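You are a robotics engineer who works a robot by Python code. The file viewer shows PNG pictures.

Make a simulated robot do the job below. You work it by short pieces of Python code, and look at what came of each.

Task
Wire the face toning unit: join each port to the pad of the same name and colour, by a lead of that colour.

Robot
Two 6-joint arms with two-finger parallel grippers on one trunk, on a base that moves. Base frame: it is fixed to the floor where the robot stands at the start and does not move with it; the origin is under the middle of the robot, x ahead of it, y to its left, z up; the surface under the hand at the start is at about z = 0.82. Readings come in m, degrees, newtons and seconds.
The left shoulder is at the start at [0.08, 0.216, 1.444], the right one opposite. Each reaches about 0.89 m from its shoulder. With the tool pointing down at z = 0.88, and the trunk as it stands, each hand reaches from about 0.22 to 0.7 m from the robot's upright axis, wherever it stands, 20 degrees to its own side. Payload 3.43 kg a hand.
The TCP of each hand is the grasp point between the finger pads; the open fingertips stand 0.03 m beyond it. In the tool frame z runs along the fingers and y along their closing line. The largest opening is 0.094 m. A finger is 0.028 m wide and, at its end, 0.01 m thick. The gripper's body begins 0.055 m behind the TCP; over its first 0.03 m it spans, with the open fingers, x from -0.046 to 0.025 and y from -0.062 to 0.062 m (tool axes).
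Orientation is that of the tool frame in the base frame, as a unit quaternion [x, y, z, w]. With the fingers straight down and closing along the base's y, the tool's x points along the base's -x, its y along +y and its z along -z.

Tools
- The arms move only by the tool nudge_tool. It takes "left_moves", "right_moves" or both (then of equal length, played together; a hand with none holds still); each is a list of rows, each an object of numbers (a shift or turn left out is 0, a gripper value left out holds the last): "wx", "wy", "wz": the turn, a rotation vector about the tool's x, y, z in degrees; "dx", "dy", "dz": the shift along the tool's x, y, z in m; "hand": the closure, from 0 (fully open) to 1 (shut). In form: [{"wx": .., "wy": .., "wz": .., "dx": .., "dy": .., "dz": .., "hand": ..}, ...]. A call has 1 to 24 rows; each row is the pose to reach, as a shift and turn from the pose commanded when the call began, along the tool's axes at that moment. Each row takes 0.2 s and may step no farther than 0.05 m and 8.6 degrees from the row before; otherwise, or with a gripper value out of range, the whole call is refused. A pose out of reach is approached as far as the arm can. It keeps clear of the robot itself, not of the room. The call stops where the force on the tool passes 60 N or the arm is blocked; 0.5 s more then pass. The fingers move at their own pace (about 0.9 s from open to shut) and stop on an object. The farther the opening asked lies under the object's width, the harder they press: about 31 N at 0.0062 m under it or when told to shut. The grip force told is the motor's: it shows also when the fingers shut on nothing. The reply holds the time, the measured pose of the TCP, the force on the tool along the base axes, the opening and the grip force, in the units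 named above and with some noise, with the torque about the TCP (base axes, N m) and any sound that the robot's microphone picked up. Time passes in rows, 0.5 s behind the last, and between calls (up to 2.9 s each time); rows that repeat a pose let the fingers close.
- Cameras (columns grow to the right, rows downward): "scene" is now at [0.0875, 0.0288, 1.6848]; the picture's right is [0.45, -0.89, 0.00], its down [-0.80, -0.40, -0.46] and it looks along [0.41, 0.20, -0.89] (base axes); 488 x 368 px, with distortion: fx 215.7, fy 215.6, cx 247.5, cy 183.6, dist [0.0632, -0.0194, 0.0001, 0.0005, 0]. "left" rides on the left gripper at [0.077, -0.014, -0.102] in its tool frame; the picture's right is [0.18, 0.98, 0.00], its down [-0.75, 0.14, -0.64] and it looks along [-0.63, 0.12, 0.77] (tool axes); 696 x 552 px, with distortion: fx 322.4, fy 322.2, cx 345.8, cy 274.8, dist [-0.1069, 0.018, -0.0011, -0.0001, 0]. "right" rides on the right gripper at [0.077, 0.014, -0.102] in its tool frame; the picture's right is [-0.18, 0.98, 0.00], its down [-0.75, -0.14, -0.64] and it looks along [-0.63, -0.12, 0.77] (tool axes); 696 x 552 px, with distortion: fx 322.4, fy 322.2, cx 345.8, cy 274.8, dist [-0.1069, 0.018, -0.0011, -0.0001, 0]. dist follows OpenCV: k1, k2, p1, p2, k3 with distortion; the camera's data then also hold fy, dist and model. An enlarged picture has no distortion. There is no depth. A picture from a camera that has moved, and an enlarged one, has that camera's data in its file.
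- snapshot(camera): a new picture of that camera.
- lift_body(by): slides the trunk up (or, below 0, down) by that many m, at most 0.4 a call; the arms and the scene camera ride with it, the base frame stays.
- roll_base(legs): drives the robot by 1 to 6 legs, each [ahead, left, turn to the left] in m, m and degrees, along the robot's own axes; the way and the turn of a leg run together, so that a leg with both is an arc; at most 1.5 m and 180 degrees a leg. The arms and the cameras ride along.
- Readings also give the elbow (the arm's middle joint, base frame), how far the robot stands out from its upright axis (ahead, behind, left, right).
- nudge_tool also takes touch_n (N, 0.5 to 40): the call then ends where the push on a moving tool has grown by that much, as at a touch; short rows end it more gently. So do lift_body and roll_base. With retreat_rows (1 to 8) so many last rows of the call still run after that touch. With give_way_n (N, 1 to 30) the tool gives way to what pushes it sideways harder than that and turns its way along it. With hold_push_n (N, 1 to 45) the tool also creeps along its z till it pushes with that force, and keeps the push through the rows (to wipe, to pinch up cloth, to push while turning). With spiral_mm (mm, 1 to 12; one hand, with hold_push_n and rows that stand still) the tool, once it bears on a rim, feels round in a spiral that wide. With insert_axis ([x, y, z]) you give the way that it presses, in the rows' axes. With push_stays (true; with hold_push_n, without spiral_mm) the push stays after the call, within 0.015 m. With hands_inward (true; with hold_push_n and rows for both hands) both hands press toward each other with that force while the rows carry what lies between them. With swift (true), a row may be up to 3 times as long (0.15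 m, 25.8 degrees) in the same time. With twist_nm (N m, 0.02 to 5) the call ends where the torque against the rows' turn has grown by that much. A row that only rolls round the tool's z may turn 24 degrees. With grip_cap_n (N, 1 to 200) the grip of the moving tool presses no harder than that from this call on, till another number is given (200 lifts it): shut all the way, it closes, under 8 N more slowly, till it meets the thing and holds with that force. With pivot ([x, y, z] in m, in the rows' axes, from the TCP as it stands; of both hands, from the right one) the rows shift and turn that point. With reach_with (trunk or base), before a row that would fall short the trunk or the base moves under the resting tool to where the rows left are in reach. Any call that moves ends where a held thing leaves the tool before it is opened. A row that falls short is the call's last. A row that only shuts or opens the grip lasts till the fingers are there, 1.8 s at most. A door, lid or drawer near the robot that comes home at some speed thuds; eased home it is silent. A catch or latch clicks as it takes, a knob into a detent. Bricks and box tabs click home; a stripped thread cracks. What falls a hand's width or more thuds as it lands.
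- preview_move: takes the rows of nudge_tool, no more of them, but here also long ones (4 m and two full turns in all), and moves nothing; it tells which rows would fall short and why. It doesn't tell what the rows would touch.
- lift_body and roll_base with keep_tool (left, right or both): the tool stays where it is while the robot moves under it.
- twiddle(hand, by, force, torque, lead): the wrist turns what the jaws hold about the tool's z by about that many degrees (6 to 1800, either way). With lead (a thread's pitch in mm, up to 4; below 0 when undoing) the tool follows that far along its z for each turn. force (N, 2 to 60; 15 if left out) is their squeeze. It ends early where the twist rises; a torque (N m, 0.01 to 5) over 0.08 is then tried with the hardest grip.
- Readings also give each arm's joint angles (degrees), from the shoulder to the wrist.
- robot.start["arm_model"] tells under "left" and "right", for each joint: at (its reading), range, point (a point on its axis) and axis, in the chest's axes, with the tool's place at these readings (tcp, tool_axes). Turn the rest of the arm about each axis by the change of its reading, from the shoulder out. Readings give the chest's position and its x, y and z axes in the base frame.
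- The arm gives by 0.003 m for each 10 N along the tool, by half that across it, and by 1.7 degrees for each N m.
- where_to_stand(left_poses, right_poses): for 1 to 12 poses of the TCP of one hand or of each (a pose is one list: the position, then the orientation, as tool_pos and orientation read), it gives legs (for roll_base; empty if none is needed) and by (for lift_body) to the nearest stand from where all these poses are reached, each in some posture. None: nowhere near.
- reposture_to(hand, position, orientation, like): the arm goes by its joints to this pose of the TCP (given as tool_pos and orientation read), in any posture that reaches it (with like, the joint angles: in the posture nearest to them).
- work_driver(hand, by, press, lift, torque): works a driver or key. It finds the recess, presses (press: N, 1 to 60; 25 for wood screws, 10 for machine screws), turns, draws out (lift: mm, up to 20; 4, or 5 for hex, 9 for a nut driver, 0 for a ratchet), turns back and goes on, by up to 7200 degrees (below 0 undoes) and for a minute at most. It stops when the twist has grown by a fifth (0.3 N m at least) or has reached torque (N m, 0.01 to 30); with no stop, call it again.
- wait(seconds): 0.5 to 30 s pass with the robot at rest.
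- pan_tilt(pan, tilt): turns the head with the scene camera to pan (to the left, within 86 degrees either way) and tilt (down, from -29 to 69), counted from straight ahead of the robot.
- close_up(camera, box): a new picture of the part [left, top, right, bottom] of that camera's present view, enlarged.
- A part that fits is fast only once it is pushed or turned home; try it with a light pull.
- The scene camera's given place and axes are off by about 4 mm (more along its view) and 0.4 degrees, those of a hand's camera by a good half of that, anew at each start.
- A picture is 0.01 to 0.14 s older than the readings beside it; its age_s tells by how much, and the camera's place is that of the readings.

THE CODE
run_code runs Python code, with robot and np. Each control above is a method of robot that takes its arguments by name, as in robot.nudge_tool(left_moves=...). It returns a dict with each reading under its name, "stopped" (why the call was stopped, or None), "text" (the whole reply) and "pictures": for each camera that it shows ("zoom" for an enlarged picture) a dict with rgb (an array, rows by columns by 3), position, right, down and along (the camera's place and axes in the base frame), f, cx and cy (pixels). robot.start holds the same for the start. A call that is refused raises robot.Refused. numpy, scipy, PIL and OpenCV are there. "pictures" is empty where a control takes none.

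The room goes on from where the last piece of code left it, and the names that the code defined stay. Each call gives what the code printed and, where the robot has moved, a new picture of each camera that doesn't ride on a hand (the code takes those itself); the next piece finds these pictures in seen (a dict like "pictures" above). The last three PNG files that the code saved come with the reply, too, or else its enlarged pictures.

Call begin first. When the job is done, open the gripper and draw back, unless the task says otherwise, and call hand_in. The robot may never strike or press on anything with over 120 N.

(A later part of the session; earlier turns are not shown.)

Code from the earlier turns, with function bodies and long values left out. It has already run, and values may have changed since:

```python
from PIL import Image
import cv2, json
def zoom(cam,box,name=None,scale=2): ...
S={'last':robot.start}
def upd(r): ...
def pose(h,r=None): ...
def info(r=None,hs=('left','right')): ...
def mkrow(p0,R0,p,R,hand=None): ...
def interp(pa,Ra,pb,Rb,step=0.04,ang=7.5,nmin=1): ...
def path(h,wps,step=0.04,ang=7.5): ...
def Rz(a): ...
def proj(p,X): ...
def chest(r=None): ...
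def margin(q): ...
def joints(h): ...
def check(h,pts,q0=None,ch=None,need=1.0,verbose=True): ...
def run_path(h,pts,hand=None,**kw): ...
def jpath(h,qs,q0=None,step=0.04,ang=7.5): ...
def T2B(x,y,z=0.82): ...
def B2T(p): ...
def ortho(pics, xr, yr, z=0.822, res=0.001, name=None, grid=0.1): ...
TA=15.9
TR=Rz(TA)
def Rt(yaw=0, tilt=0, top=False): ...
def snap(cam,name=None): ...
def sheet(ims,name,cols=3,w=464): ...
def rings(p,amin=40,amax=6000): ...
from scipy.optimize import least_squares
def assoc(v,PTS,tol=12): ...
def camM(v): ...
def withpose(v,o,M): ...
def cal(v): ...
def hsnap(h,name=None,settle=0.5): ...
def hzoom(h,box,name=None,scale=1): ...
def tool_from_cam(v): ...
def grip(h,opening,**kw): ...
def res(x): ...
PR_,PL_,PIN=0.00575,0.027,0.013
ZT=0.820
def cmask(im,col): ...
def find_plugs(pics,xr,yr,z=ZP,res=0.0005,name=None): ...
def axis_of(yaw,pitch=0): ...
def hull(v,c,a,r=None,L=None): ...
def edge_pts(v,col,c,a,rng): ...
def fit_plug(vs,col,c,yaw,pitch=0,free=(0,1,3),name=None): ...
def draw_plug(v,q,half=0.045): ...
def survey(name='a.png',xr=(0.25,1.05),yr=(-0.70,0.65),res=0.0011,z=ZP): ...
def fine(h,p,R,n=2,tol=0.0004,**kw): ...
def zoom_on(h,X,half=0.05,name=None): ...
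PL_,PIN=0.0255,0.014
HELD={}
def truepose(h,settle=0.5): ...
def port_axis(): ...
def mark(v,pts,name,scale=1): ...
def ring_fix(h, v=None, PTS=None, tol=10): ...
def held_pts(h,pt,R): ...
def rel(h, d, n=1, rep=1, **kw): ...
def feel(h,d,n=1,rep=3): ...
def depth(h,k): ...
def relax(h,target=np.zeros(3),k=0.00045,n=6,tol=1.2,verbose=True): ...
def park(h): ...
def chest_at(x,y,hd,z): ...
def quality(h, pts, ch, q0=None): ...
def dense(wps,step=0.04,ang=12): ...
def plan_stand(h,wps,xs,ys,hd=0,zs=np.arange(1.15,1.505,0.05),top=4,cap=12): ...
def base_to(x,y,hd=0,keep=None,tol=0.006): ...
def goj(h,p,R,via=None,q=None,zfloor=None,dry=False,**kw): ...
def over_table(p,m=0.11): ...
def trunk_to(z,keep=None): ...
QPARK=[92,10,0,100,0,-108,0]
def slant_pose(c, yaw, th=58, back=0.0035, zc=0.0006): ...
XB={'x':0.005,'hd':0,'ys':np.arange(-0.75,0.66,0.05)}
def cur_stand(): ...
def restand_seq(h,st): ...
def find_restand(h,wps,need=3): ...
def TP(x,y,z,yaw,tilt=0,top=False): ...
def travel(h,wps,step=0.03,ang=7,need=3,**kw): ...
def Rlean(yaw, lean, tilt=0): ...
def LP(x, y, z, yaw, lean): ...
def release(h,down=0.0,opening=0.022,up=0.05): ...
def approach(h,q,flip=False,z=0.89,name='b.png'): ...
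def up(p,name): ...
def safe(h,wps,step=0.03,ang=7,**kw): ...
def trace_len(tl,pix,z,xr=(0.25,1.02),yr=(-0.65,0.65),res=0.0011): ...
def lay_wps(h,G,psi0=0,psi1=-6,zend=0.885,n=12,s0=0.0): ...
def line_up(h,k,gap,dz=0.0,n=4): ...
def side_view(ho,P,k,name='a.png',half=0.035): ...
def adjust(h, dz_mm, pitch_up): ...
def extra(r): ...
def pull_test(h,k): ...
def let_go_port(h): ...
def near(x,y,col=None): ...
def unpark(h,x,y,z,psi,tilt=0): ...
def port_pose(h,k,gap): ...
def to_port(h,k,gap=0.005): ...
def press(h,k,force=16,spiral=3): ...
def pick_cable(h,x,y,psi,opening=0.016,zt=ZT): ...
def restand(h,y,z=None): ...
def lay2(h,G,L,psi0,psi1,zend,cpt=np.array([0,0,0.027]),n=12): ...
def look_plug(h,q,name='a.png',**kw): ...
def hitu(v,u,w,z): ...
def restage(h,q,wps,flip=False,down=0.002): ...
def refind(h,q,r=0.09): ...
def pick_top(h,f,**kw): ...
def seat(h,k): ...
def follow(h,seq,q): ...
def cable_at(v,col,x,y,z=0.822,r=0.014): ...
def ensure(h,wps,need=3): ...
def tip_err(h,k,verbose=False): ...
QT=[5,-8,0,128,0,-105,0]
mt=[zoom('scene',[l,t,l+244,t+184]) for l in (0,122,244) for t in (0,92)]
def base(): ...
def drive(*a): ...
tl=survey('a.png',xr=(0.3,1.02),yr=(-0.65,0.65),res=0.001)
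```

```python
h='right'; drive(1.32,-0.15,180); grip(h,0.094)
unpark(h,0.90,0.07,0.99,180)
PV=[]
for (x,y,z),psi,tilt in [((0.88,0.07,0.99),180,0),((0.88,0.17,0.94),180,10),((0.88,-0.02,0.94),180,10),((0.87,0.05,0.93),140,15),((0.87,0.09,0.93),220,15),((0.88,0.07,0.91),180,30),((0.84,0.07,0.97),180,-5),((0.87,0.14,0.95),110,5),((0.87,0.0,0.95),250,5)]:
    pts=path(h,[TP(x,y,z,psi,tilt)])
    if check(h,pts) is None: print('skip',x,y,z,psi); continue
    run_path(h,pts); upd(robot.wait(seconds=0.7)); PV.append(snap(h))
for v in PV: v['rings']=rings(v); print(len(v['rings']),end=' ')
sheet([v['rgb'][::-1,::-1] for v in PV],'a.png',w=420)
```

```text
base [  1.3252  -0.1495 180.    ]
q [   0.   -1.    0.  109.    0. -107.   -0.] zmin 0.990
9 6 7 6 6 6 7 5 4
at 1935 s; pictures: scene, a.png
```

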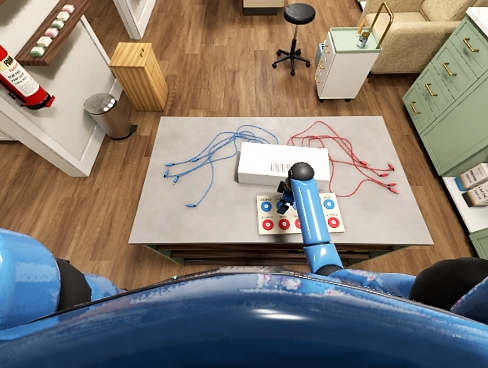

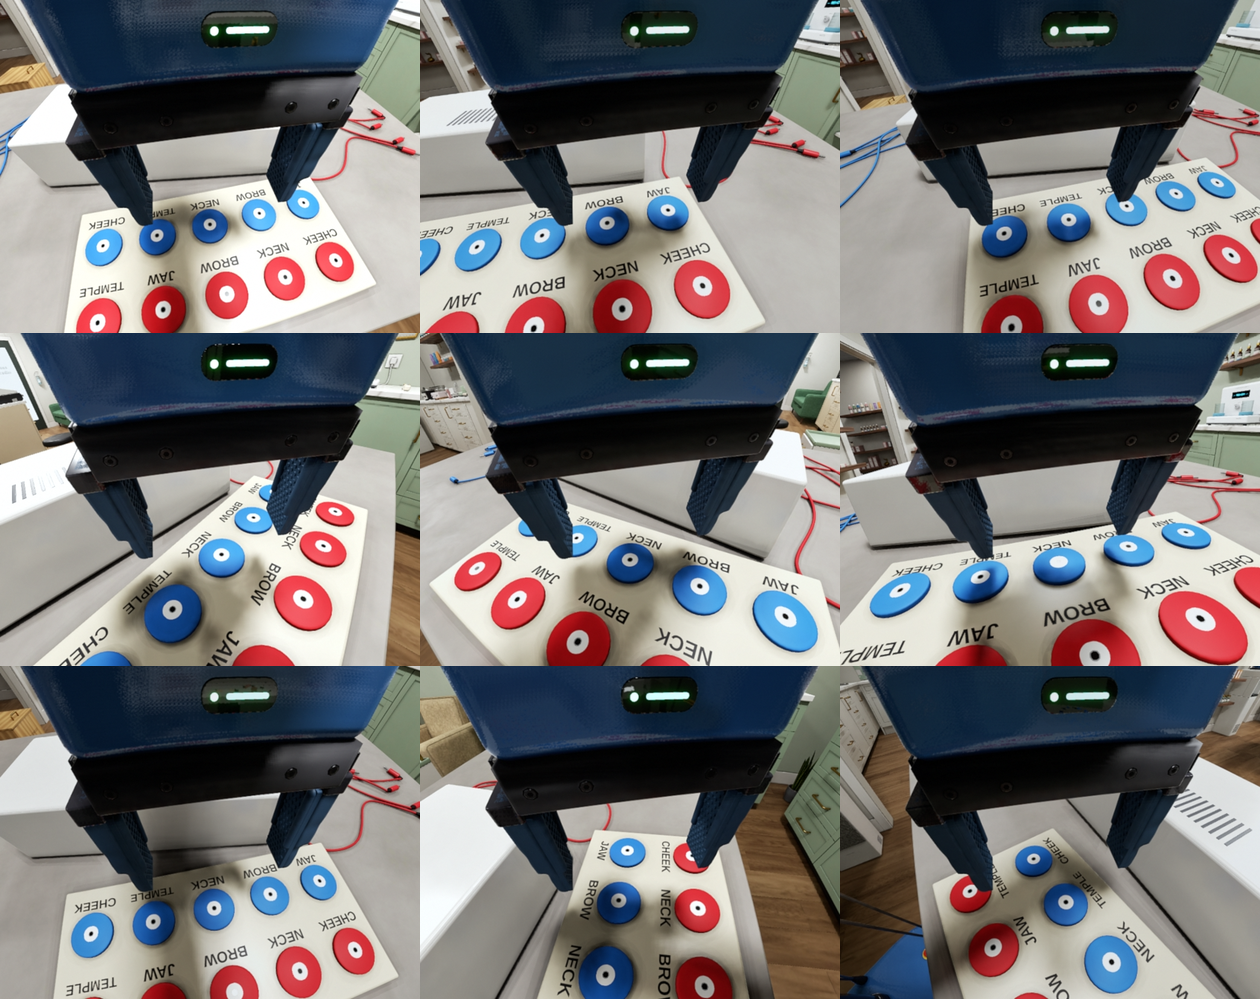

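```python
PADN=['bJAW','bBROW','bNECK','bTEMPLE','bCHEEK','rCHEEK','rNECK','rBROW','rJAW','rTEMPLE']
def padmodel(y):
    c=y[:3]; R=Rz(TA+y[3]); sp,row=y[4],y[5]
    return np.array([c+R@np.array([(-0.5 if k<5 else 0.5)*row,(2-k%5)*sp,0]) for k in range(10)])
y0=np.r_[T2B(0.893,0.074,0.845),2.4,0.070,0.083]
PAD=padmodel(y0)
for it in range(2):
    for v in PV: v['obs']=assoc(cal(v),PAD,22 if it==0 else 5)
    def res(y):
        P=padmodel(y); return np.concatenate([proj(cal(v),P[k])-uv for v in PV for k,uv in v['obs']])
    s=least_squares(res,y0,x_scale='jac',loss='soft_l1'); y0=s.x; PAD=padmodel(y0)
    print(len(s.fun)//2,'rms',np.sqrt(np.mean(s.fun**2)),B2T(y0[:3]),y0[3:])
def res(x):
    P=x.reshape(-1,3); return np.concatenate([proj(cal(v),P[k])-uv for v in PV for k,uv in v['obs']])
s2=least_squares(res,PAD.ravel()); print(np.sqrt(np.mean(s2.fun**2)))
for k in range(10): print(PADN[k],B2T(PAD[k]),(B2T(s2.x.reshape(-1,3)[k]-PAD[k])*1000).round(1))
for v in PV:
    e=np.array([proj(cal(v),PAD[k])-uv for k,uv in v['obs']]); print(e.mean(0),e.std(0))
safe(h,[TP(0.86,0.07,0.92,180,25)]); upd(robot.wait(seconds=0.5)); z=zoom_on(h,PAD[7],half=0.04); up(z,'a.png')
```

```text
56 rms 0.8350988139402378 [0.8962 0.0747 0.8464] [2.2098 0.07   0.0839]
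56 rms 0.8350988134760964 [0.8962 0.0747 0.8464] [2.2098 0.07   0.0839]
0.7717149233424567
bJAW [0.8488 0.2129 0.8464] [ 0.2 -0.1  0.4]
bBROW [0.8515 0.143  0.8464] [0.1 0.  0.2]
bNECK [0.8542 0.0731 0.8464] [-0.1 -0.2 -0.5]
bTEMPLE [0.8569 0.0032 0.8464] [-0.2 -0.3 -0.3]
bCHEEK [ 0.8596 -0.0667  0.8464] [0.1 0.2 0.3]
rCHEEK [0.9327 0.2162 0.8464] [-0.3  0.7 -0.5]
rNECK [0.9354 0.1463 0.8464] [-0.1  0.2 -0.3]
rBROW [0.9381 0.0763 0.8464] [ 0.  -0.2  0.6]
rJAW [0.9408 0.0064 0.8464] [-0.1  0.  -0.4]
rTEMPLE [ 0.9435 -0.0635  0.8464] [0.  1.5 1. ]
[ 0.2641 -1.3375] [0.6678 0.3834]
[ 0.9031 -0.6814] [0.3469 0.1724]
[0.3311 0.2486] [0.0887 0.2948]
[-0.427   1.1277] [0.229  0.5685]
[-0.4839  0.8268] [0.1947 0.1492]
[-0.3578 -0.8906] [0.1635 0.9451]
[0.623  0.4763] [0.1235 0.1663]
[0.8896 0.5994] [0.2049 0.3725]
[ 0.1717 -1.1888] [0.3687 0.1796]
at 1938 s; pictures: scene, a.png
```

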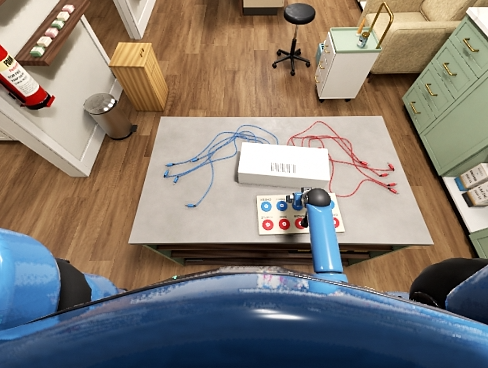

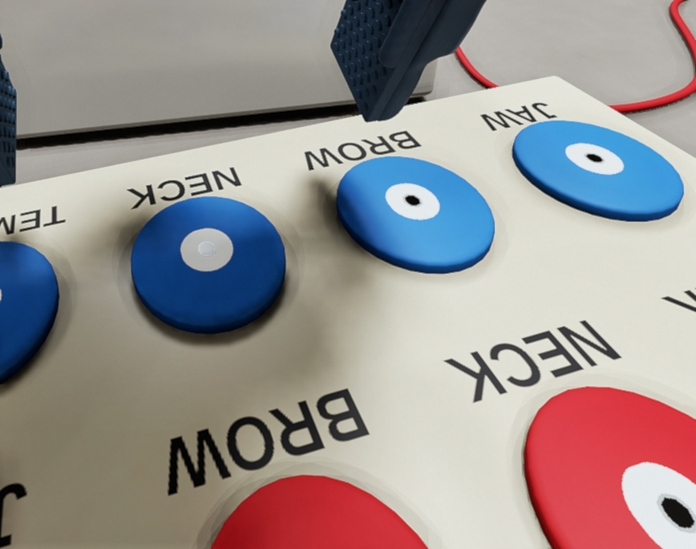

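```python
TH=60
PLG=find_plugs(tl,(0.5,1.0),(-0.66,0.62),res=0.0007)
q=near(0.85,-0.405,'blue'); q['yaw']=-92
def slant_pose(c,yaw,th=TH,back=0.005,zc=0.0):
    R=Rt(yaw,th,top=True); corner=T2B(c[0],c[1],ZT+zc)-axis_of(yaw)*back
    return corner-R@np.array([-0.014,0,0.03]),R
p,R=slant_pose(q['c'],q['yaw'])
plan_stand(h,[(p+[0,0,0.10],R),(p,R)],[XB['x']],XB['ys'],hd=180,cap=30)
print(cur_stand(),joints(h))
```

```text
{'col': 'blue', 'c': array([ 0.8503, -0.4085,  0.8257]), 'yaw': np.float64(-93.43597479393102)}
margin 38.9 x 1.31 y -0.20 z 1.40 [-31.  13.   0.  82.  53. -65. 113.]
margin 44.7 x 1.31 y -0.15 z 1.35 [-36.  18.   0.  84.  49. -66. 122.]
margin 29.8 x 1.31 y -0.15 z 1.40 [-36.  18.   0.  76.  52. -60. 115.]
margin 34.7 x 1.31 y -0.10 z 1.35 [-40.  23.   0.  76.  47. -61. 123.]
(np.float64(1.3227208724268904), np.float64(-0.14741134164726158), 1.4989) [  0.7  -9.2   0.  100.8   0.5 -66.8  -0.9]
at 1938 s; pictures: none, as the robot has not moved
```

```python
def slant_approach(h,q,hov=0.035,name='b.png'):
    grip(h,0.06)
    p,R=slant_pose(q['c'],q['yaw'])
    travel(h,[(p+[0,0,0.08],R),(p+[0,0,hov],R)])
    ensure(h,[(p-[0,0,0.005],R)],need=6)
    return look_plug(h,q,name)
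travel(h,[TP(0.87,0.0,1.0,180,5),TP(0.85,-0.25,1.0,95,-10)])
restand(h,-0.2,1.42)
f=slant_approach(h,q)
v=hsnap(h,'r.png'); info(hs=[h])
```

```text
base [  1.3136  -0.1987 179.9   ]
plug blue [ 0.8498 -0.4098  0.8257] yaw -92.6 pitch 0.0 n 63 err 0.19
t=1950.2 stopped=None
 right p=[0.9259, -0.1355, 0.8805] q=[0.681, -0.533, 0.394, 0.31] F=[0.4, 0.1, 0.0] M=[0.0, 0.01, 0.04] open=0.0598 g=0.0 j=[-30.7, 15.4, 0.0, 62.9, 61.8, -55.8, 96.0]
at 1950 s; pictures: scene, b.png, r.png
```

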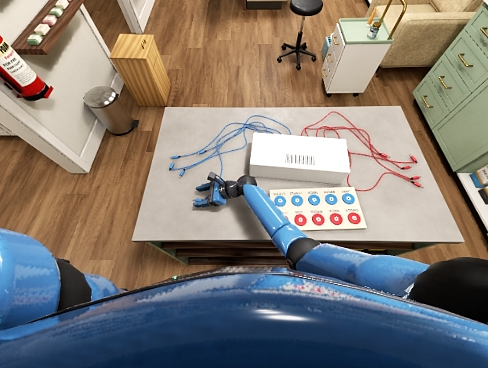

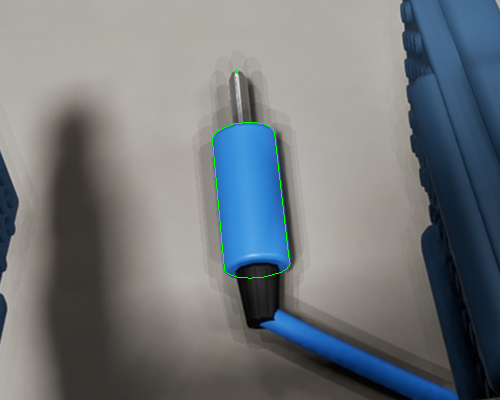

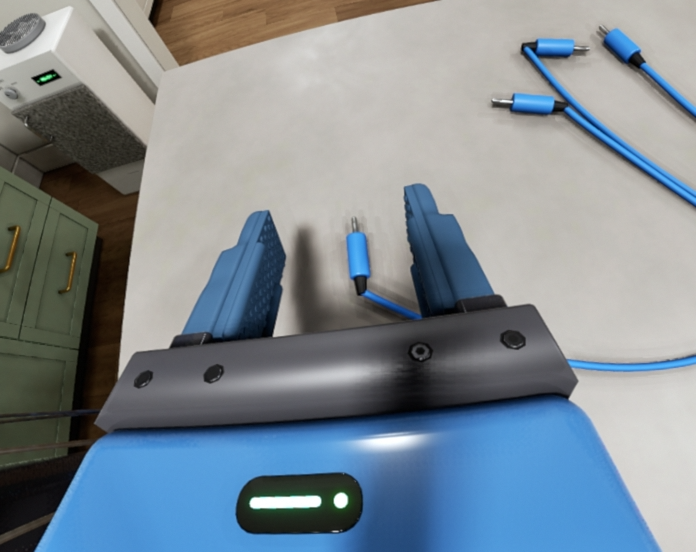

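```python
def slant_down(h,f,back=0.005,opening=0.03):
    p,R=slant_pose(f['c'],f['yaw'],back=back)
    grip(h,opening)
    fine(h,p+[0,0,0.014],R)
    f2=look_plug(h,f,'b.png',redetect=False); pt,Rt_=tool_from_cam(f2['view'])
    p,R=slant_pose(f2['c'],f2['yaw'],back=back); off=pt-pose(h)[0]
    p0,R0=pose(h); a=p-off+[0,0,0.008]
    rows=[mkrow(p0,R0,a_,b_) for a_,b_ in interp(p0,R0,a,R,step=0.004)+interp(a,R,a-[0,0,0.015],R,step=0.001)][:24]
    r=upd(robot.nudge_tool(**{h+'_moves':rows},touch_n=2.5))
    pt,Rt_=truepose(h,0.5); corner=pt+Rt_@np.array([-0.014,0,0.03])
    print('touch',bool(r['stopped']),'corner z %.4f'%corner[2],'F',S['last'][h+'_mean force'],'M',S['last'][h+'_moment'])
    cl=Rt_.T@(T2B(*f2['c'])-pt); print('plug in hand',cl,'ahead of corner %.1f mm'%((T2B(*f2['c'])-corner)@axis_of(f2['yaw'])*1000))
    return f2,corner[2]
f2,zc=slant_down(h,f)
z=zoom_on(h,T2B(*f2['c']),half=0.035); Image.fromarray(draw_plug(z,f2)).save('a.png')
```

```text
plug blue [ 0.8486 -0.4096  0.8257] yaw -92.9 pitch 0.0 n 62 err 0.19
touch True corner z 0.8196 F [-0.16, 0.22, 0.96] M [0.02, 0.02, -0.04]
plug in hand [-0.0063  0.0001  0.0312] ahead of corner 4.9 mm
at 1957 s; pictures: scene, b.png, a.png
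```

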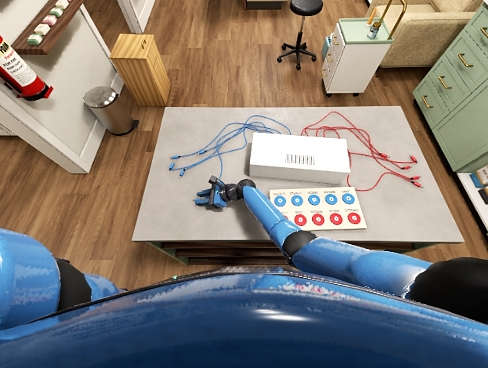

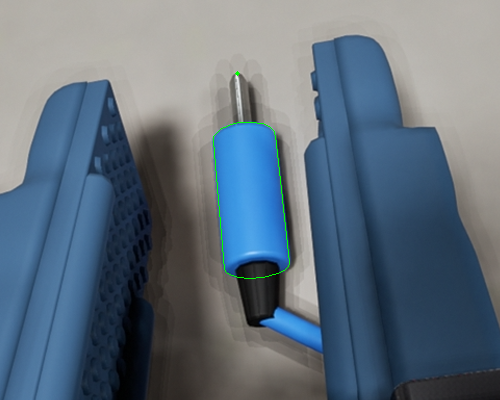

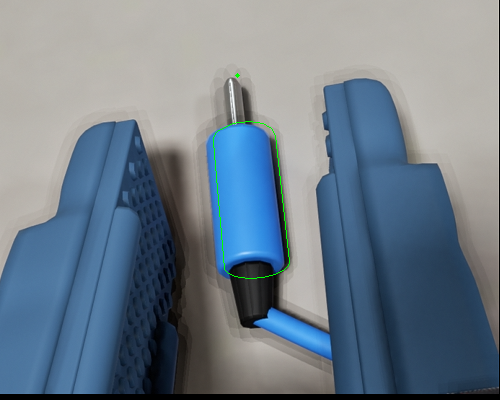

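```python
def slant_close(h,f2):
    upd(robot.wait(seconds=0.5))
    z=zoom_on(h,T2B(*f2['c']),half=0.035); pt,Rt_=tool_from_cam(z); corner=pt+Rt_@np.array([-0.014,0,0.03])
    c=f2['c'].copy(); c[2]=corner[2]+0.0003+PR_
    f3=fit_plug([z],f2['col'],c,f2['yaw']); print('fit',f3['n'],'%.2f'%f3['err'])
    cl=Rt_.T@(T2B(*f3['c'])-pt); al=Rt_.T@axis_of(f3['yaw']); print('in hand',cl,al,'ahead of corner %.1f mm'%((T2B(*f3['c'])-corner)@axis_of(f3['yaw'])*1000))
    r=grip(h,0.0); r=upd(robot.wait(seconds=0.5)); print('open',r[h+'_opening'],'F',r[h+'_mean force'])
    assert 0.0085<r[h+'_opening']<0.0125
    cl[1]=0; al[1]=0; HELD[h]=dict(col=f2['col'],c=cl,a=al/np.linalg.norm(al))
def held_view(h,name='a.png',half=0.03,scale=1):
    v=hsnap(h); pt,R=tool_from_cam(v); P=held_pts(h,pt,R); z=zoom_on(h,P[1],half=half); pt,R=tool_from_cam(z); P=held_pts(h,pt,R)
    im=mark(z,P,None,1); H=HELD[h]
    cv2.polylines(im,[np.int32(hull(z,pt+R@H['c'],R@H['a']).round())],True,(0,255,0),1)
    Image.fromarray(im).save(name); return z
slant_close(h,f2)
held_view(h,'b.png')
safe(h,[(pose(h)[0]+[0,0,0.06],None)],step=0.012)
z=held_view(h,'a.png'); info(hs=[h])
```

```text
fit 62 0.18
in hand [-0.0064 -0.0011  0.0311] [ 0.4983 -0.0042  0.867 ] ahead of corner 4.7 mm
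open 0.0108 F [-0.39, 0.1, 0.88]
t=1961.1 stopped=None
 right p=[0.9245, -0.1372, 0.906] q=[0.675, -0.541, 0.394, 0.311] F=[-0.4, 0.6, 0.1] M=[0.02, 0.02, -0.02] open=0.0108 g=30.4 j=[-30.9, 14.0, 0.0, 69.8, 58.5, -57.8, 102.8]
at 1961 s; pictures: scene, b.png, a.png
```

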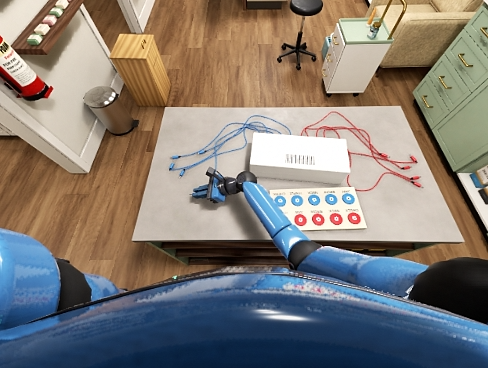

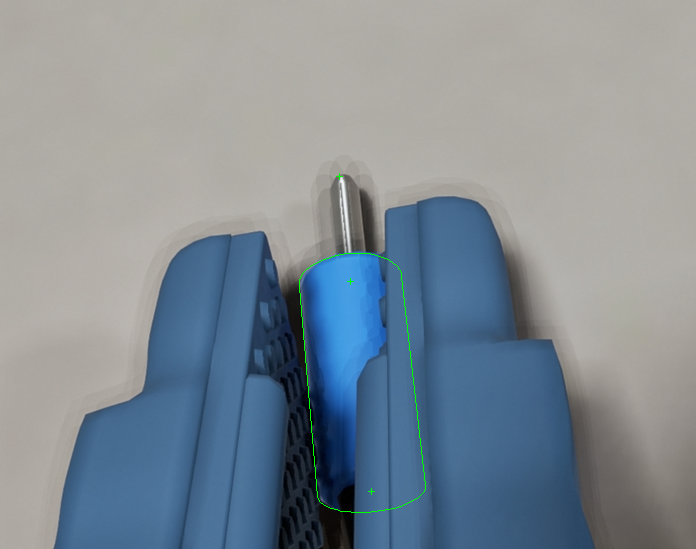

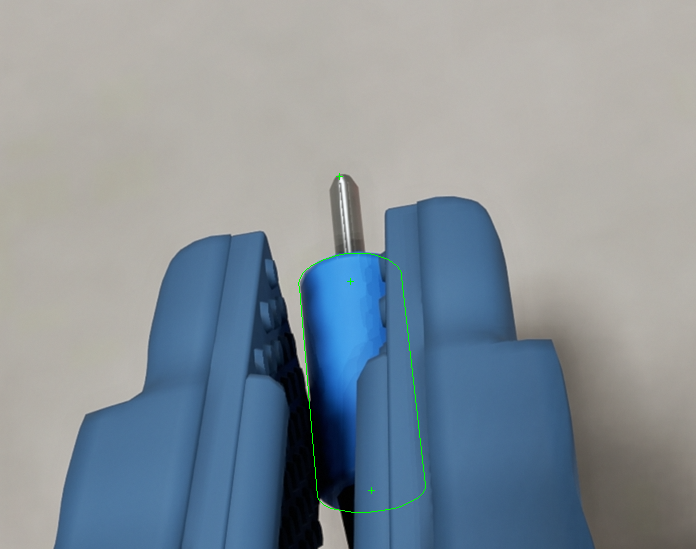

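```python
def PP(h,x,y,z,yaw,tilt,top=False):
    R=Rt(yaw,tilt,top); return (T2B(x,y,z)-R@HELD[h]['c'],R)
W=[PP(h,0.78,-0.38,1.02,-95,60,True),PP(h,0.62,-0.28,1.17,-120,75,True),PP(h,0.55,-0.15,1.28,-135,80,True),PP(h,0.68,-0.06,1.18,-110,55,True),PP(h,0.80,0.03,1.05,-90,0,True),PP(h,0.854,0.073,0.93,180,30)]
for i in range(6):
    print(i); plan_stand(h,([pose(h)]+W)[i:i+2],[XB['x']],XB['ys'][::2],hd=180,top=1,cap=25)
print('all'); plan_stand(h,[pose(h)]+W,[XB['x']],XB['ys'],hd=180,top=3,cap=25)
```

```text
0
margin 38.7 x 1.31 y -0.20 z 1.40 [-31.  13.   0.  75.  56. -60. 107.]
1
margin 37.7 x 1.31 y -0.20 z 1.40 [-24.  21.   0.  87.  51. -76. 122.]
2
margin 33.5 x 1.31 y -0.20 z 1.40 [ -11.   31.    0.   89. -127.   65.  -46.]
3
margin 27.1 x 1.31 y 0.00 z 1.50 [-21.  38.   0.  75.  38. -40. 145.]
4
margin 14.4 x 1.31 y 0.30 z 1.40 [-39.  57.   0.  56.  28. -65. 148.]
5
margin 14.4 x 1.31 y -0.60 z 1.50 [  43.   44.    0.   57.   -0. -101.   47.]
all
at 1961 s; pictures: none, as the robot has not moved
```

```python
def PR(h,x,y,z,yaw,tilt,roll):
    R=Rt(yaw,tilt)@Rz(roll); return (T2B(x,y,z)-R@HELD[h]['c'],R)
for sg in (1,-1):
    W=[PR(h,0.78,-0.38,1.02,265,60,180),PR(h,0.62,-0.28,1.17,240,72,180),PR(h,0.55,-0.15,1.28,215,80,sg*160),PR(h,0.66,-0.07,1.2,195,65,sg*100),PR(h,0.78,0.03,1.06,185,45,sg*40),PR(h,0.854,0.073,0.93,180,30,0)]
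    print(sg); plan_stand(h,[pose(h)]+W,[XB['x']],XB['ys'],hd=180,top=3,cap=25)
    print(follow(h,[(p,R,chest()) for p,R in dense([pose(h)]+W)[1:]],joints(h)))
```

```text
1
margin 26.4 x 1.31 y -0.25 z 1.50 [-25.  15.   0.  53.  68. -56.  83.]
margin 26.5 x 1.31 y -0.35 z 1.45 [-11.   6.   0.  75.  61. -74.  89.]
margin 28.7 x 1.31 y -0.30 z 1.50 [-18.  12.   0.  58.  66. -62.  82.]
(np.float64(0.41372226719743566), array([ 12.4777, -13.5863,   0.    , 122.6212,   6.3087, -79.6812, -11.9758]))
-1
margin 10.2 x 1.31 y -0.55 z 1.50 [  19.   12.    0.   58. -123.   93. -115.]
margin 8.8 x 1.31 y -0.50 z 1.50 [  12.    9.    0.   61. -121.   88. -111.]
margin 8.1 x 1.31 y -0.50 z 1.45 [  12.    6.    0.   75. -121.   93. -102.]
(-99, None)
at 1961 s; pictures: none, as the robot has not moved
```

```python
W=[PR(h,0.78,-0.38,1.02,265,60,180),PR(h,0.62,-0.28,1.17,240,72,180),PR(h,0.55,-0.15,1.28,215,80,160),PR(h,0.66,-0.07,1.2,195,65,100),PR(h,0.78,0.03,1.06,185,45,40),PR(h,0.854,0.073,0.93,180,30,0)]
restand(h,-0.33,1.48)
safe(h,W[:3],step=0.012,ang=4)
upd(robot.wait(seconds=1))
z=zoom('scene',[200,80,380,216],'a.png',1.7); info(hs=[h])
```

```text
base [  1.3161  -0.3317 180.2   ]
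t=1978.3 stopped=None
 right p=[0.5903, 0.0301, 1.2928] q=[-0.445, 0.623, -0.171, -0.62] F=[-0.2, -0.2, -0.6] M=[-0.02, -0.02, 0.01] open=0.0108 g=31.4 j=[11.2, 30.9, 0.0, 92.5, 54.0, -61.7, 116.5]
at 1978 s; pictures: scene, a.png
```

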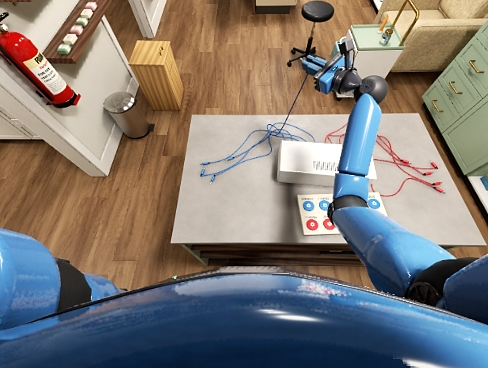

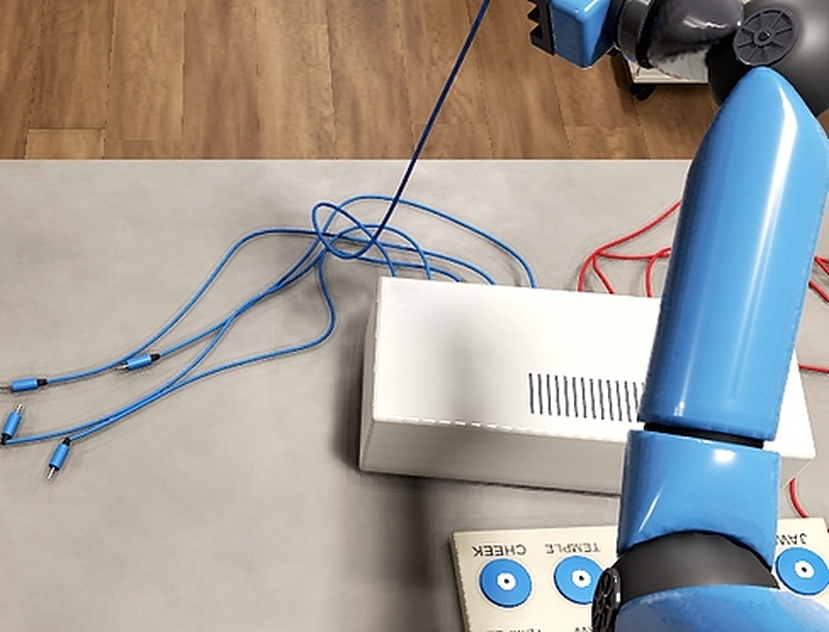

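```python
safe(h,W[3:4],step=0.012,ang=4)
r=safe(h,W[4:],step=0.012,ang=4,touch_n=4)
upd(robot.wait(seconds=1)); info(hs=[h])
z=zoom('scene',[230,95,390,216],'a.png',1.6); v=hsnap(h); up(v,'r.png')
```

```text
t=1998.6 stopped=None
 right p=[0.8199, 0.3107, 0.954] q=[0.956, 0.134, -0.257, 0.037] F=[-0.8, -0.3, -0.5] M=[0.01, -0.01, -0.01] open=0.0108 g=31.2 j=[35.8, -5.7, 0.0, 105.7, 17.7, -75.5, -36.5]
at 1999 s; pictures: scene, a.png, r.png
```

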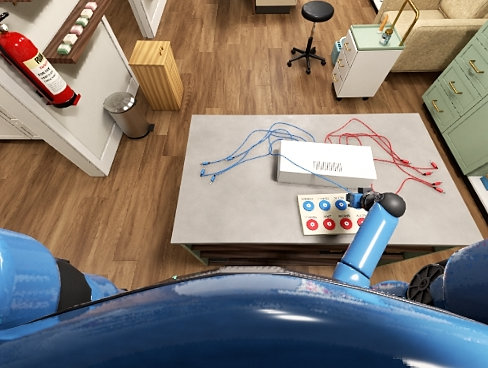

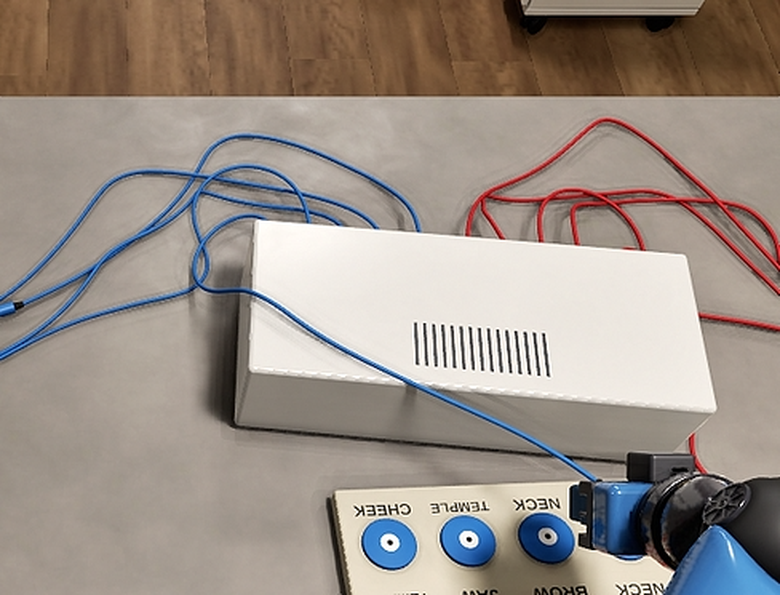

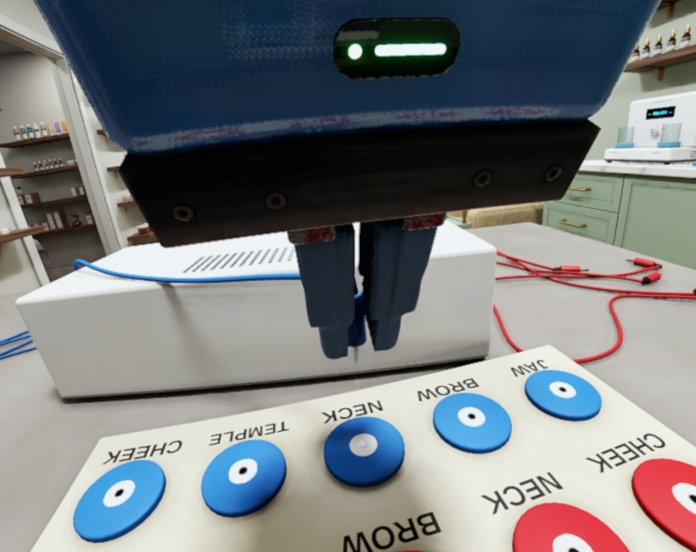

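```python
W2=[PR(h,0.78,0.03,1.06,185,45,40),PR(h,0.66,-0.05,1.25,195,72,100),PR(h,0.60,-0.08,1.36,200,85,110)]
W3=[PR(h,0.62,-0.08,1.41,200,88,110),PR(h,0.74,-0.04,1.36,195,85,100)]
W4=[PR(h,0.72,0.0,1.2,192,65,75),PR(h,0.77,0.04,1.06,185,45,40),PR(h,0.854,0.073,0.93,180,30,0)]
print(follow(h,[(p,R,chest()) for p,R in dense([pose(h)]+W2+W3+W4)[1:]],joints(h)))
safe(h,W2,step=0.012,ang=4)
r=safe(h,W3,step=0.01,ang=4,touch_n=3); print(r['right_wrist_force'])
z=zoom('scene',[230,95,390,216],'b.png',1.3)
if not r['stopped']:
    safe(h,W4,step=0.012,ang=4)
upd(robot.wait(seconds=1))
z=zoom('scene',[230,95,390,216],'a.png',1.6)
```

```text
(np.float64(8.048434886981545), array([ 35.9812,  -5.9516,   0.    , 105.9753,  17.6548, -75.6548, -36.6578]))
[0.4, -0.5, 0.2]
at 2027 s; pictures: scene, b.png, a.png
```

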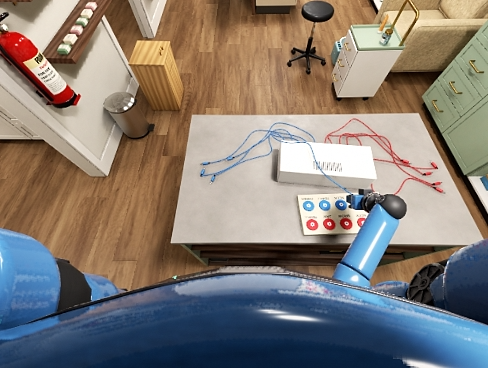

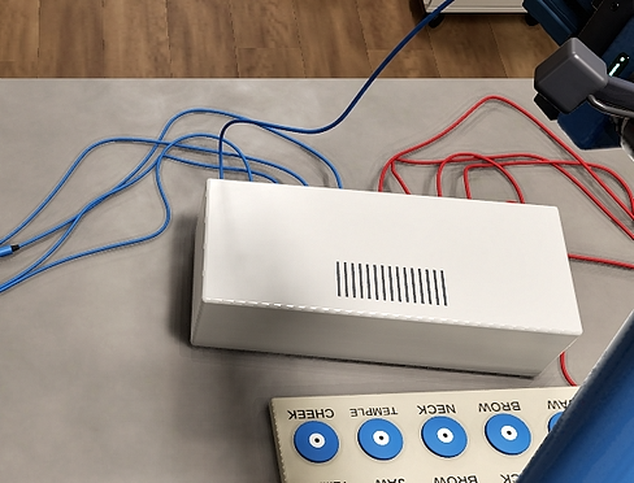

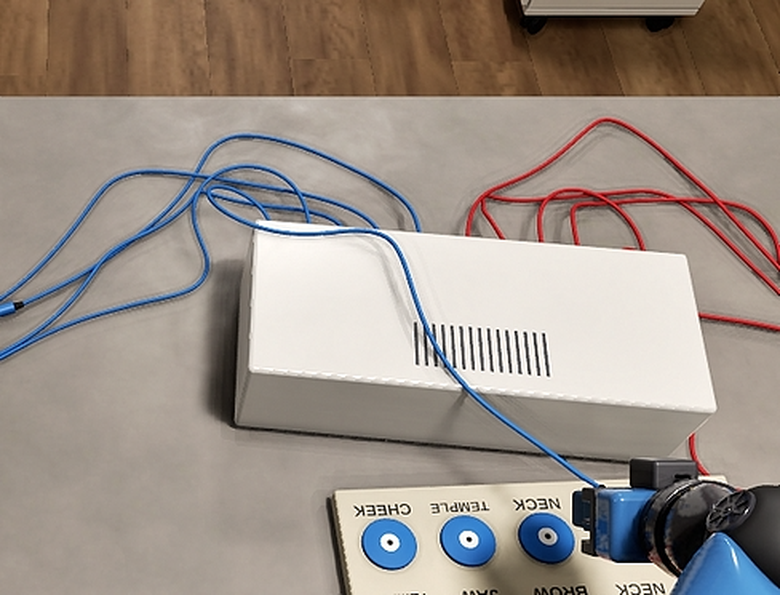

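```python
def pad_pose(h,k,gap,yaw=180):
    H=HELD[h]; a=H['a']; R=Rt(yaw,np.degrees(np.arctan2(a[0],a[2]))); assert (R@a)[2]<-0.9999
    return PAD[k]+[0,0,gap]-R@(H['c']+a*(PL_/2+PIN)),R
def pad_err(h,k):
    v=hsnap(h,settle=0); v['rings']=rings(v); obs=assoc(v,PAD,8) if len(v['rings']) else []; o,M=camM(v)
    def res(x):
        w=withpose(v,o+x/1000,M); return np.r_[np.concatenate([(proj(w,PAD[j])-uv)/0.3 for j,uv in obs]),x/1.0]
    d=least_squares(res,np.zeros(3),loss='soft_l1').x/1000 if len(obs)>=1 else np.zeros(3)
    pt,Rr=tool_from_cam(v); P=held_pts(h,pt+d,Rr)
    return B2T(P[0]-PAD[k]),len(obs),P,d
def pad_line_up(h,k,gap,n=4):
    for i in range(n):
        upd(robot.wait(seconds=0.5)); e,no,P,d=pad_err(h,k); err=np.array([0,0,gap])-e
        print(' tip',(e*1000).round(1),'rings',no,'fix',(B2T(d)*1000).round(1))
        if abs(err[2])<0.0012 and np.abs(err[:2]).max()<0.0005: break
        if i<n-1: rel(h,TR@err,n=max(1,int(np.linalg.norm(err)/0.008)+1),rep=0)
    return P,d
def to_pad(h,k,yaw=180,gap=0.005):
    p,R=pad_pose(h,k,0.018,yaw); ensure(h,[(p,R),(p-[0,0,0.04],R)],need=5)
    safe(h,[(p,R)],step=0.012,ang=4); fine(h,p,R)
    return pad_line_up(h,k,gap)
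def pad_views(h,k,P,d,ho=None):
    z=zoom_on(h,P[0],half=0.025); z['position']=z['position']+d; ims=[mark(z,list(P[:2])+[PAD[k]],None)[::-1,::-1]]
    if ho:
        dr,vr=ring_fix(ho,PTS=PAD); dr=np.zeros(3) if dr is None else dr
        z=zoom_on(ho,P[1],half=0.03); z['position']=z['position']+dr; ims.append(mark(z,list(P)+[PAD[k]],None)[::-1,::-1])
    sheet(ims,'a.png',cols=len(ims),w=650)
k=2; P,d=to_pad(h,k)
grip('left',0.094)
goj('left',*TP(0.88,-0.22,0.99,90,25),via=[[20,10,0,100,0,-108,-40]],zfloor=0.97)
safe('left',[TP(0.875,-0.10,0.915,90,35)])
P,d=pad_line_up(h,k,0.005,n=1); pad_views(h,k,P,d,'left')
```

```text
tip [ 0.1  2.2 20. ] rings 5 fix [ 0.7  0.6 -0.3]
 tip [ 0.6 -1.1  4.5] rings 6 fix [ 0.4 -0.8  0.6]
 tip [-0.6  0.1  5.3] rings 5 fix [0.  0.2 0.1]
 tip [-0.4 -0.   5.2] rings 6 fix [0.2 0.1 0.1]
q [-34.  12.   0.  93.  21. -90. -53.] zmin 0.988
 tip [-0.4  0.   5.2] rings 6 fix [ 0.5  0.5 -0. ]
ring fix mm (table) [ 0.6635  1.8104 -1.0477] rings [9, 4, 3, 7, 2] rms 0.25 px
at 2043 s; pictures: scene, a.png
```

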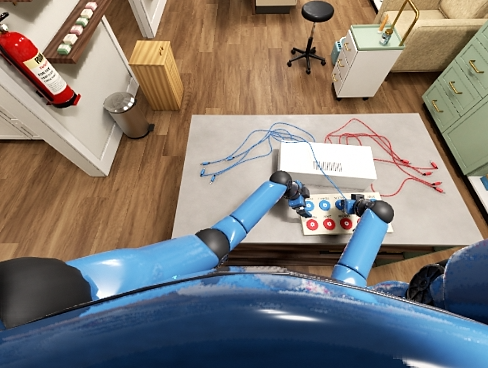

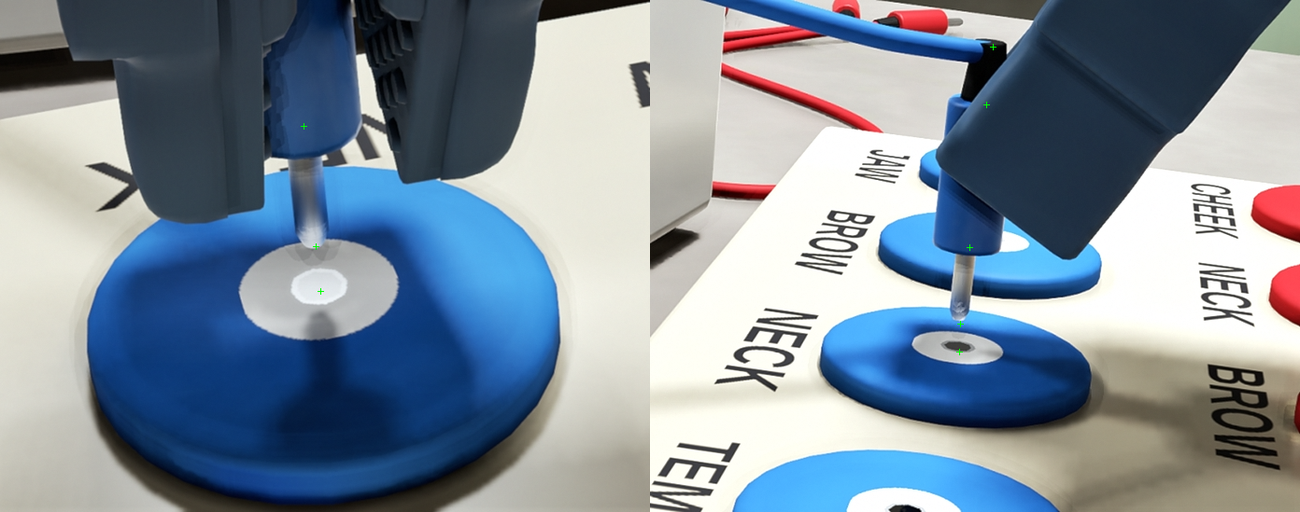

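```python
def pad_press(h,k,force=16,spiral=2):
    ax=(pose(h)[1].T@np.array([0,0,-1.0])).tolist()
    r=upd(robot.nudge_tool(**{h+'_moves':[dict(dx=0)]*6},hold_push_n=force,spiral_mm=spiral,insert_axis=ax)); print(extra(r),r[h+'_wrist_force'])
    e,no,P,d=pad_err(h,k); print('depth',(e*1000).round(1),no)
    return 'snap' in r['text'],P,d
ok,P,d=pad_press(h,k); pad_views(h,k,P,d,'left')
```

```text
['the right tool went since the first touch: [0.001, 0.0005, -0.0067]', 'heard: snap', 'stops so far: 1', 'stopped in row 6 (right hand): it sank and bears again, or is held from two sides; the commanded pose is now the measured one'] [1.2, -0.4, 3.3]
depth [ -1.    0.2 -13.7] 6
ring fix mm (table) [ 0.184   2.3592 -1.1816] rings [9, 4, 3, 7] rms 0.23 px
at 2048 s; pictures: scene, a.png
```

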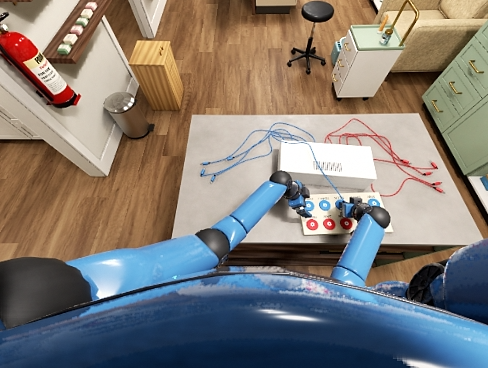

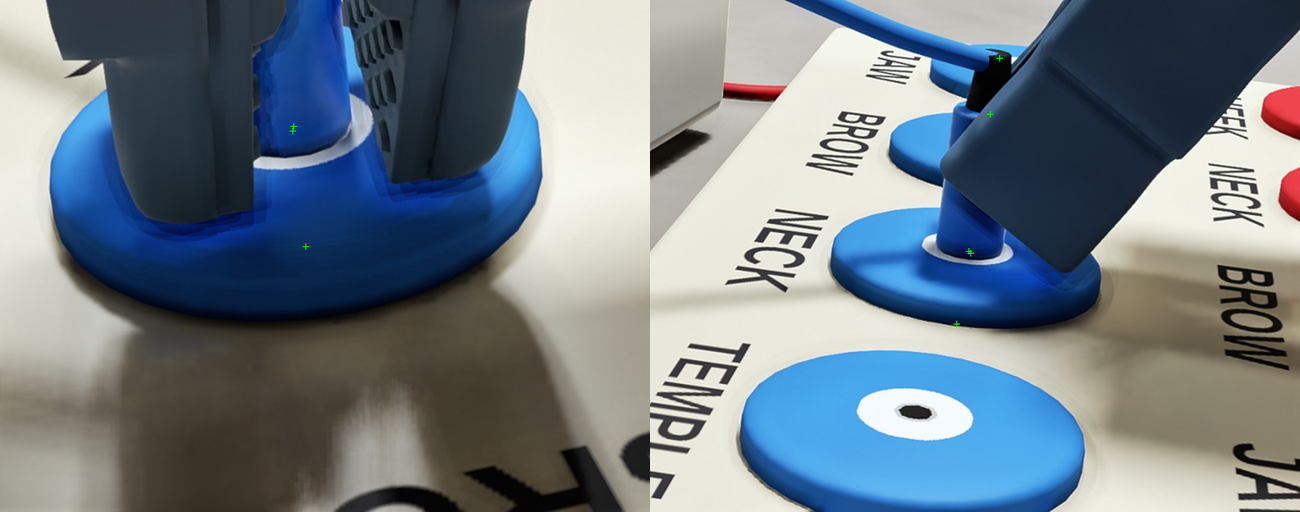

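```python
def pad_finish(h,k):
    e0=pad_err(h,k)[0]
    for i in range(6):
        r,F,ex=feel(h,[0,0,0.0008])
        if F[2]<-1.8: break
    e1=pad_err(h,k)[0]; print('pull %.1f N, depth %.1f -> %.1f'%(-F[2],-e0[2]*1000,-e1[2]*1000),[e for e in ex if 'stops so far' not in e])
    if F[2]<-1.5: feel(h,[0,0,-0.0007])
    assert -e1[2]>0.0125
    grip(h,0.026); upd(robot.wait(seconds=0.5))
    p,R=pose(h); back=-R[:,2].copy(); back[2]=0; back/=np.linalg.norm(back)
    safe(h,[(p+back*0.012+[0,0,0.012],R),(p+back*0.04+[0,0,0.05],R)],step=0.008)
    grip(h,0.06); upd(robot.wait(seconds=0.5)); z=zoom_on(h,PAD[k]+[0,0,0.01],half=0.05); up(z,'b.png')
pad_finish(h,k)
safe('left',[TP(0.88,-0.2,1.0,100,25)])
pts=jpath('left',[[20,10,0,100,0,-108,-40],QPARK]); assert min(a[0][2] for a in pts)>0.97; run_path('left',pts)
travel(h,[TP(0.93,0.10,1.0,180,15)])
tl=survey('a.png',xr=(0.3,1.02),yr=(-0.65,0.1),res=0.0009)
PLG=find_plugs(tl,(0.5,0.8),(-0.66,-0.3),res=0.0007)
for o in PLG: print(o['col'],o['c'][:2].round(3),round(o['yaw']))
```

```text
pull 3.3 N, depth 13.7 -> 13.6 []
blue [ 0.716 -0.494] -19
blue [ 0.678 -0.547] 165
blue [ 0.63  -0.538] -81
blue [ 0.599 -0.42 ] -87
at 2067 s; pictures: scene, b.png, a.png
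```

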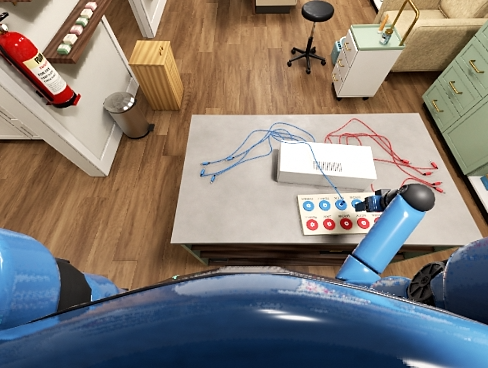

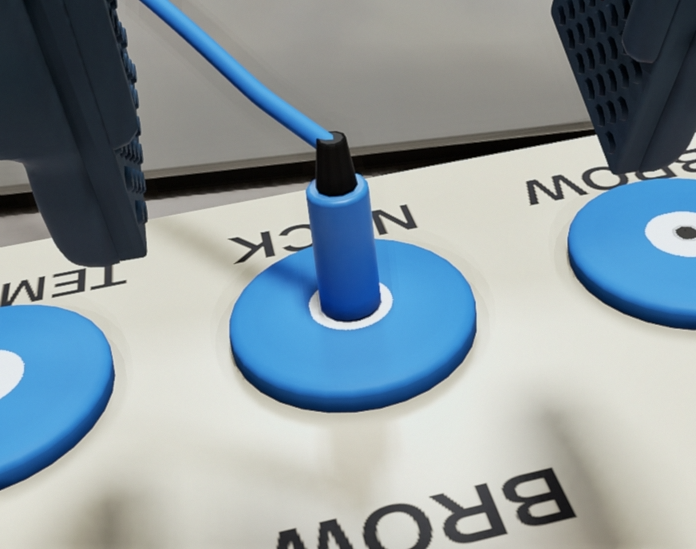

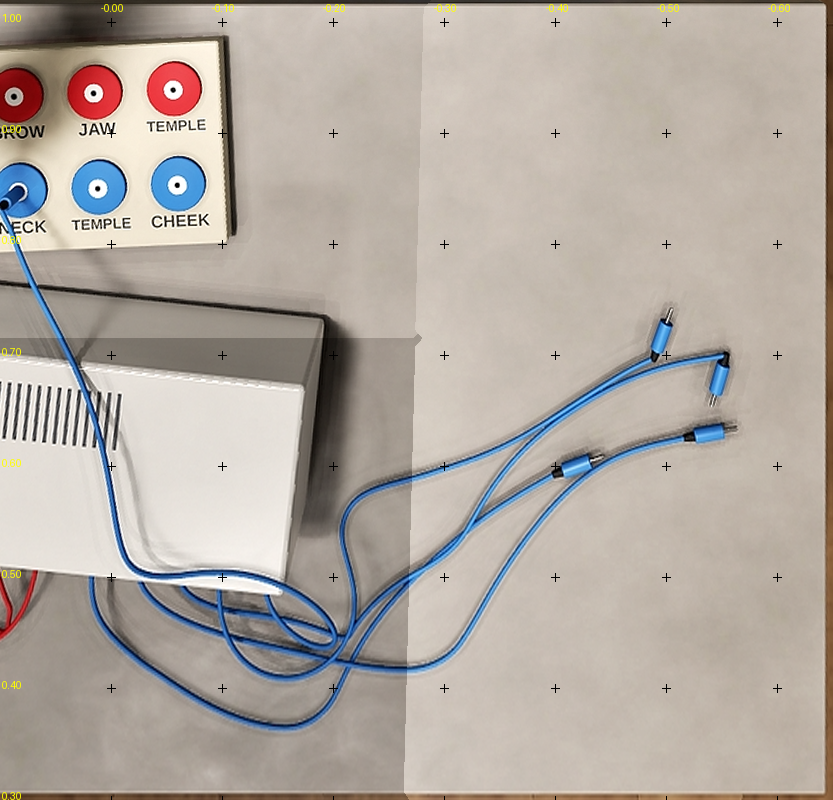

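```python
def settle_find(h,col,x,y,yaw,r=0.08,wait=3,name='r.png'):
    grip(h,0.094); upd(robot.wait(seconds=wait)); v=hsnap(h)
    F=[o for o in find_plugs([v],(x-r,x+r),(y-r,y+r)) if o['col']==col]
    if name: up(v,name)
    for o in F: print(' found',o['c'][:2].round(3),round(o['yaw']))
    return min(F,key=lambda o:np.hypot(o['c'][0]-x,o['c'][1]-y))
q=near(0.716,-0.494,'blue')
travel(h,[TP(0.88,-0.15,1.02,175,10),TP(0.76,-0.42,0.96,165,0)])
restage(h,q,[TP(0.76,-0.42,0.875,130),TP(0.79,-0.39,0.865,85),TP(0.785,-0.45,0.853,78)],flip=True)
q=settle_find(h,'blue',0.785,-0.45,-100)
```

```text
{'col': 'blue', 'c': array([ 0.7158, -0.4944,  0.8257]), 'yaw': np.float64(-18.719621525811334)}
restand y -0.55 z 1.48 margin 19 for 2 of 2 wps
base [  1.3202  -0.5479 179.9   ]
restand -0.5477507889060904 1.4000000000000001
plug blue [ 0.7173 -0.498   0.8257] yaw -20.1 pitch 0.0 n 62 err 0.12
touch True z 0.8500 Fz 0.7
in hand c [ 0.0022 -0.0011  0.0243] axis [ 1.     -0.0007 -0.004 ] open 0.0105 g 31.1 F [-0.22, -0.53, 0.91]
 found [ 0.784 -0.456] -74
at 2101 s; pictures: scene, b.png, r.png
```

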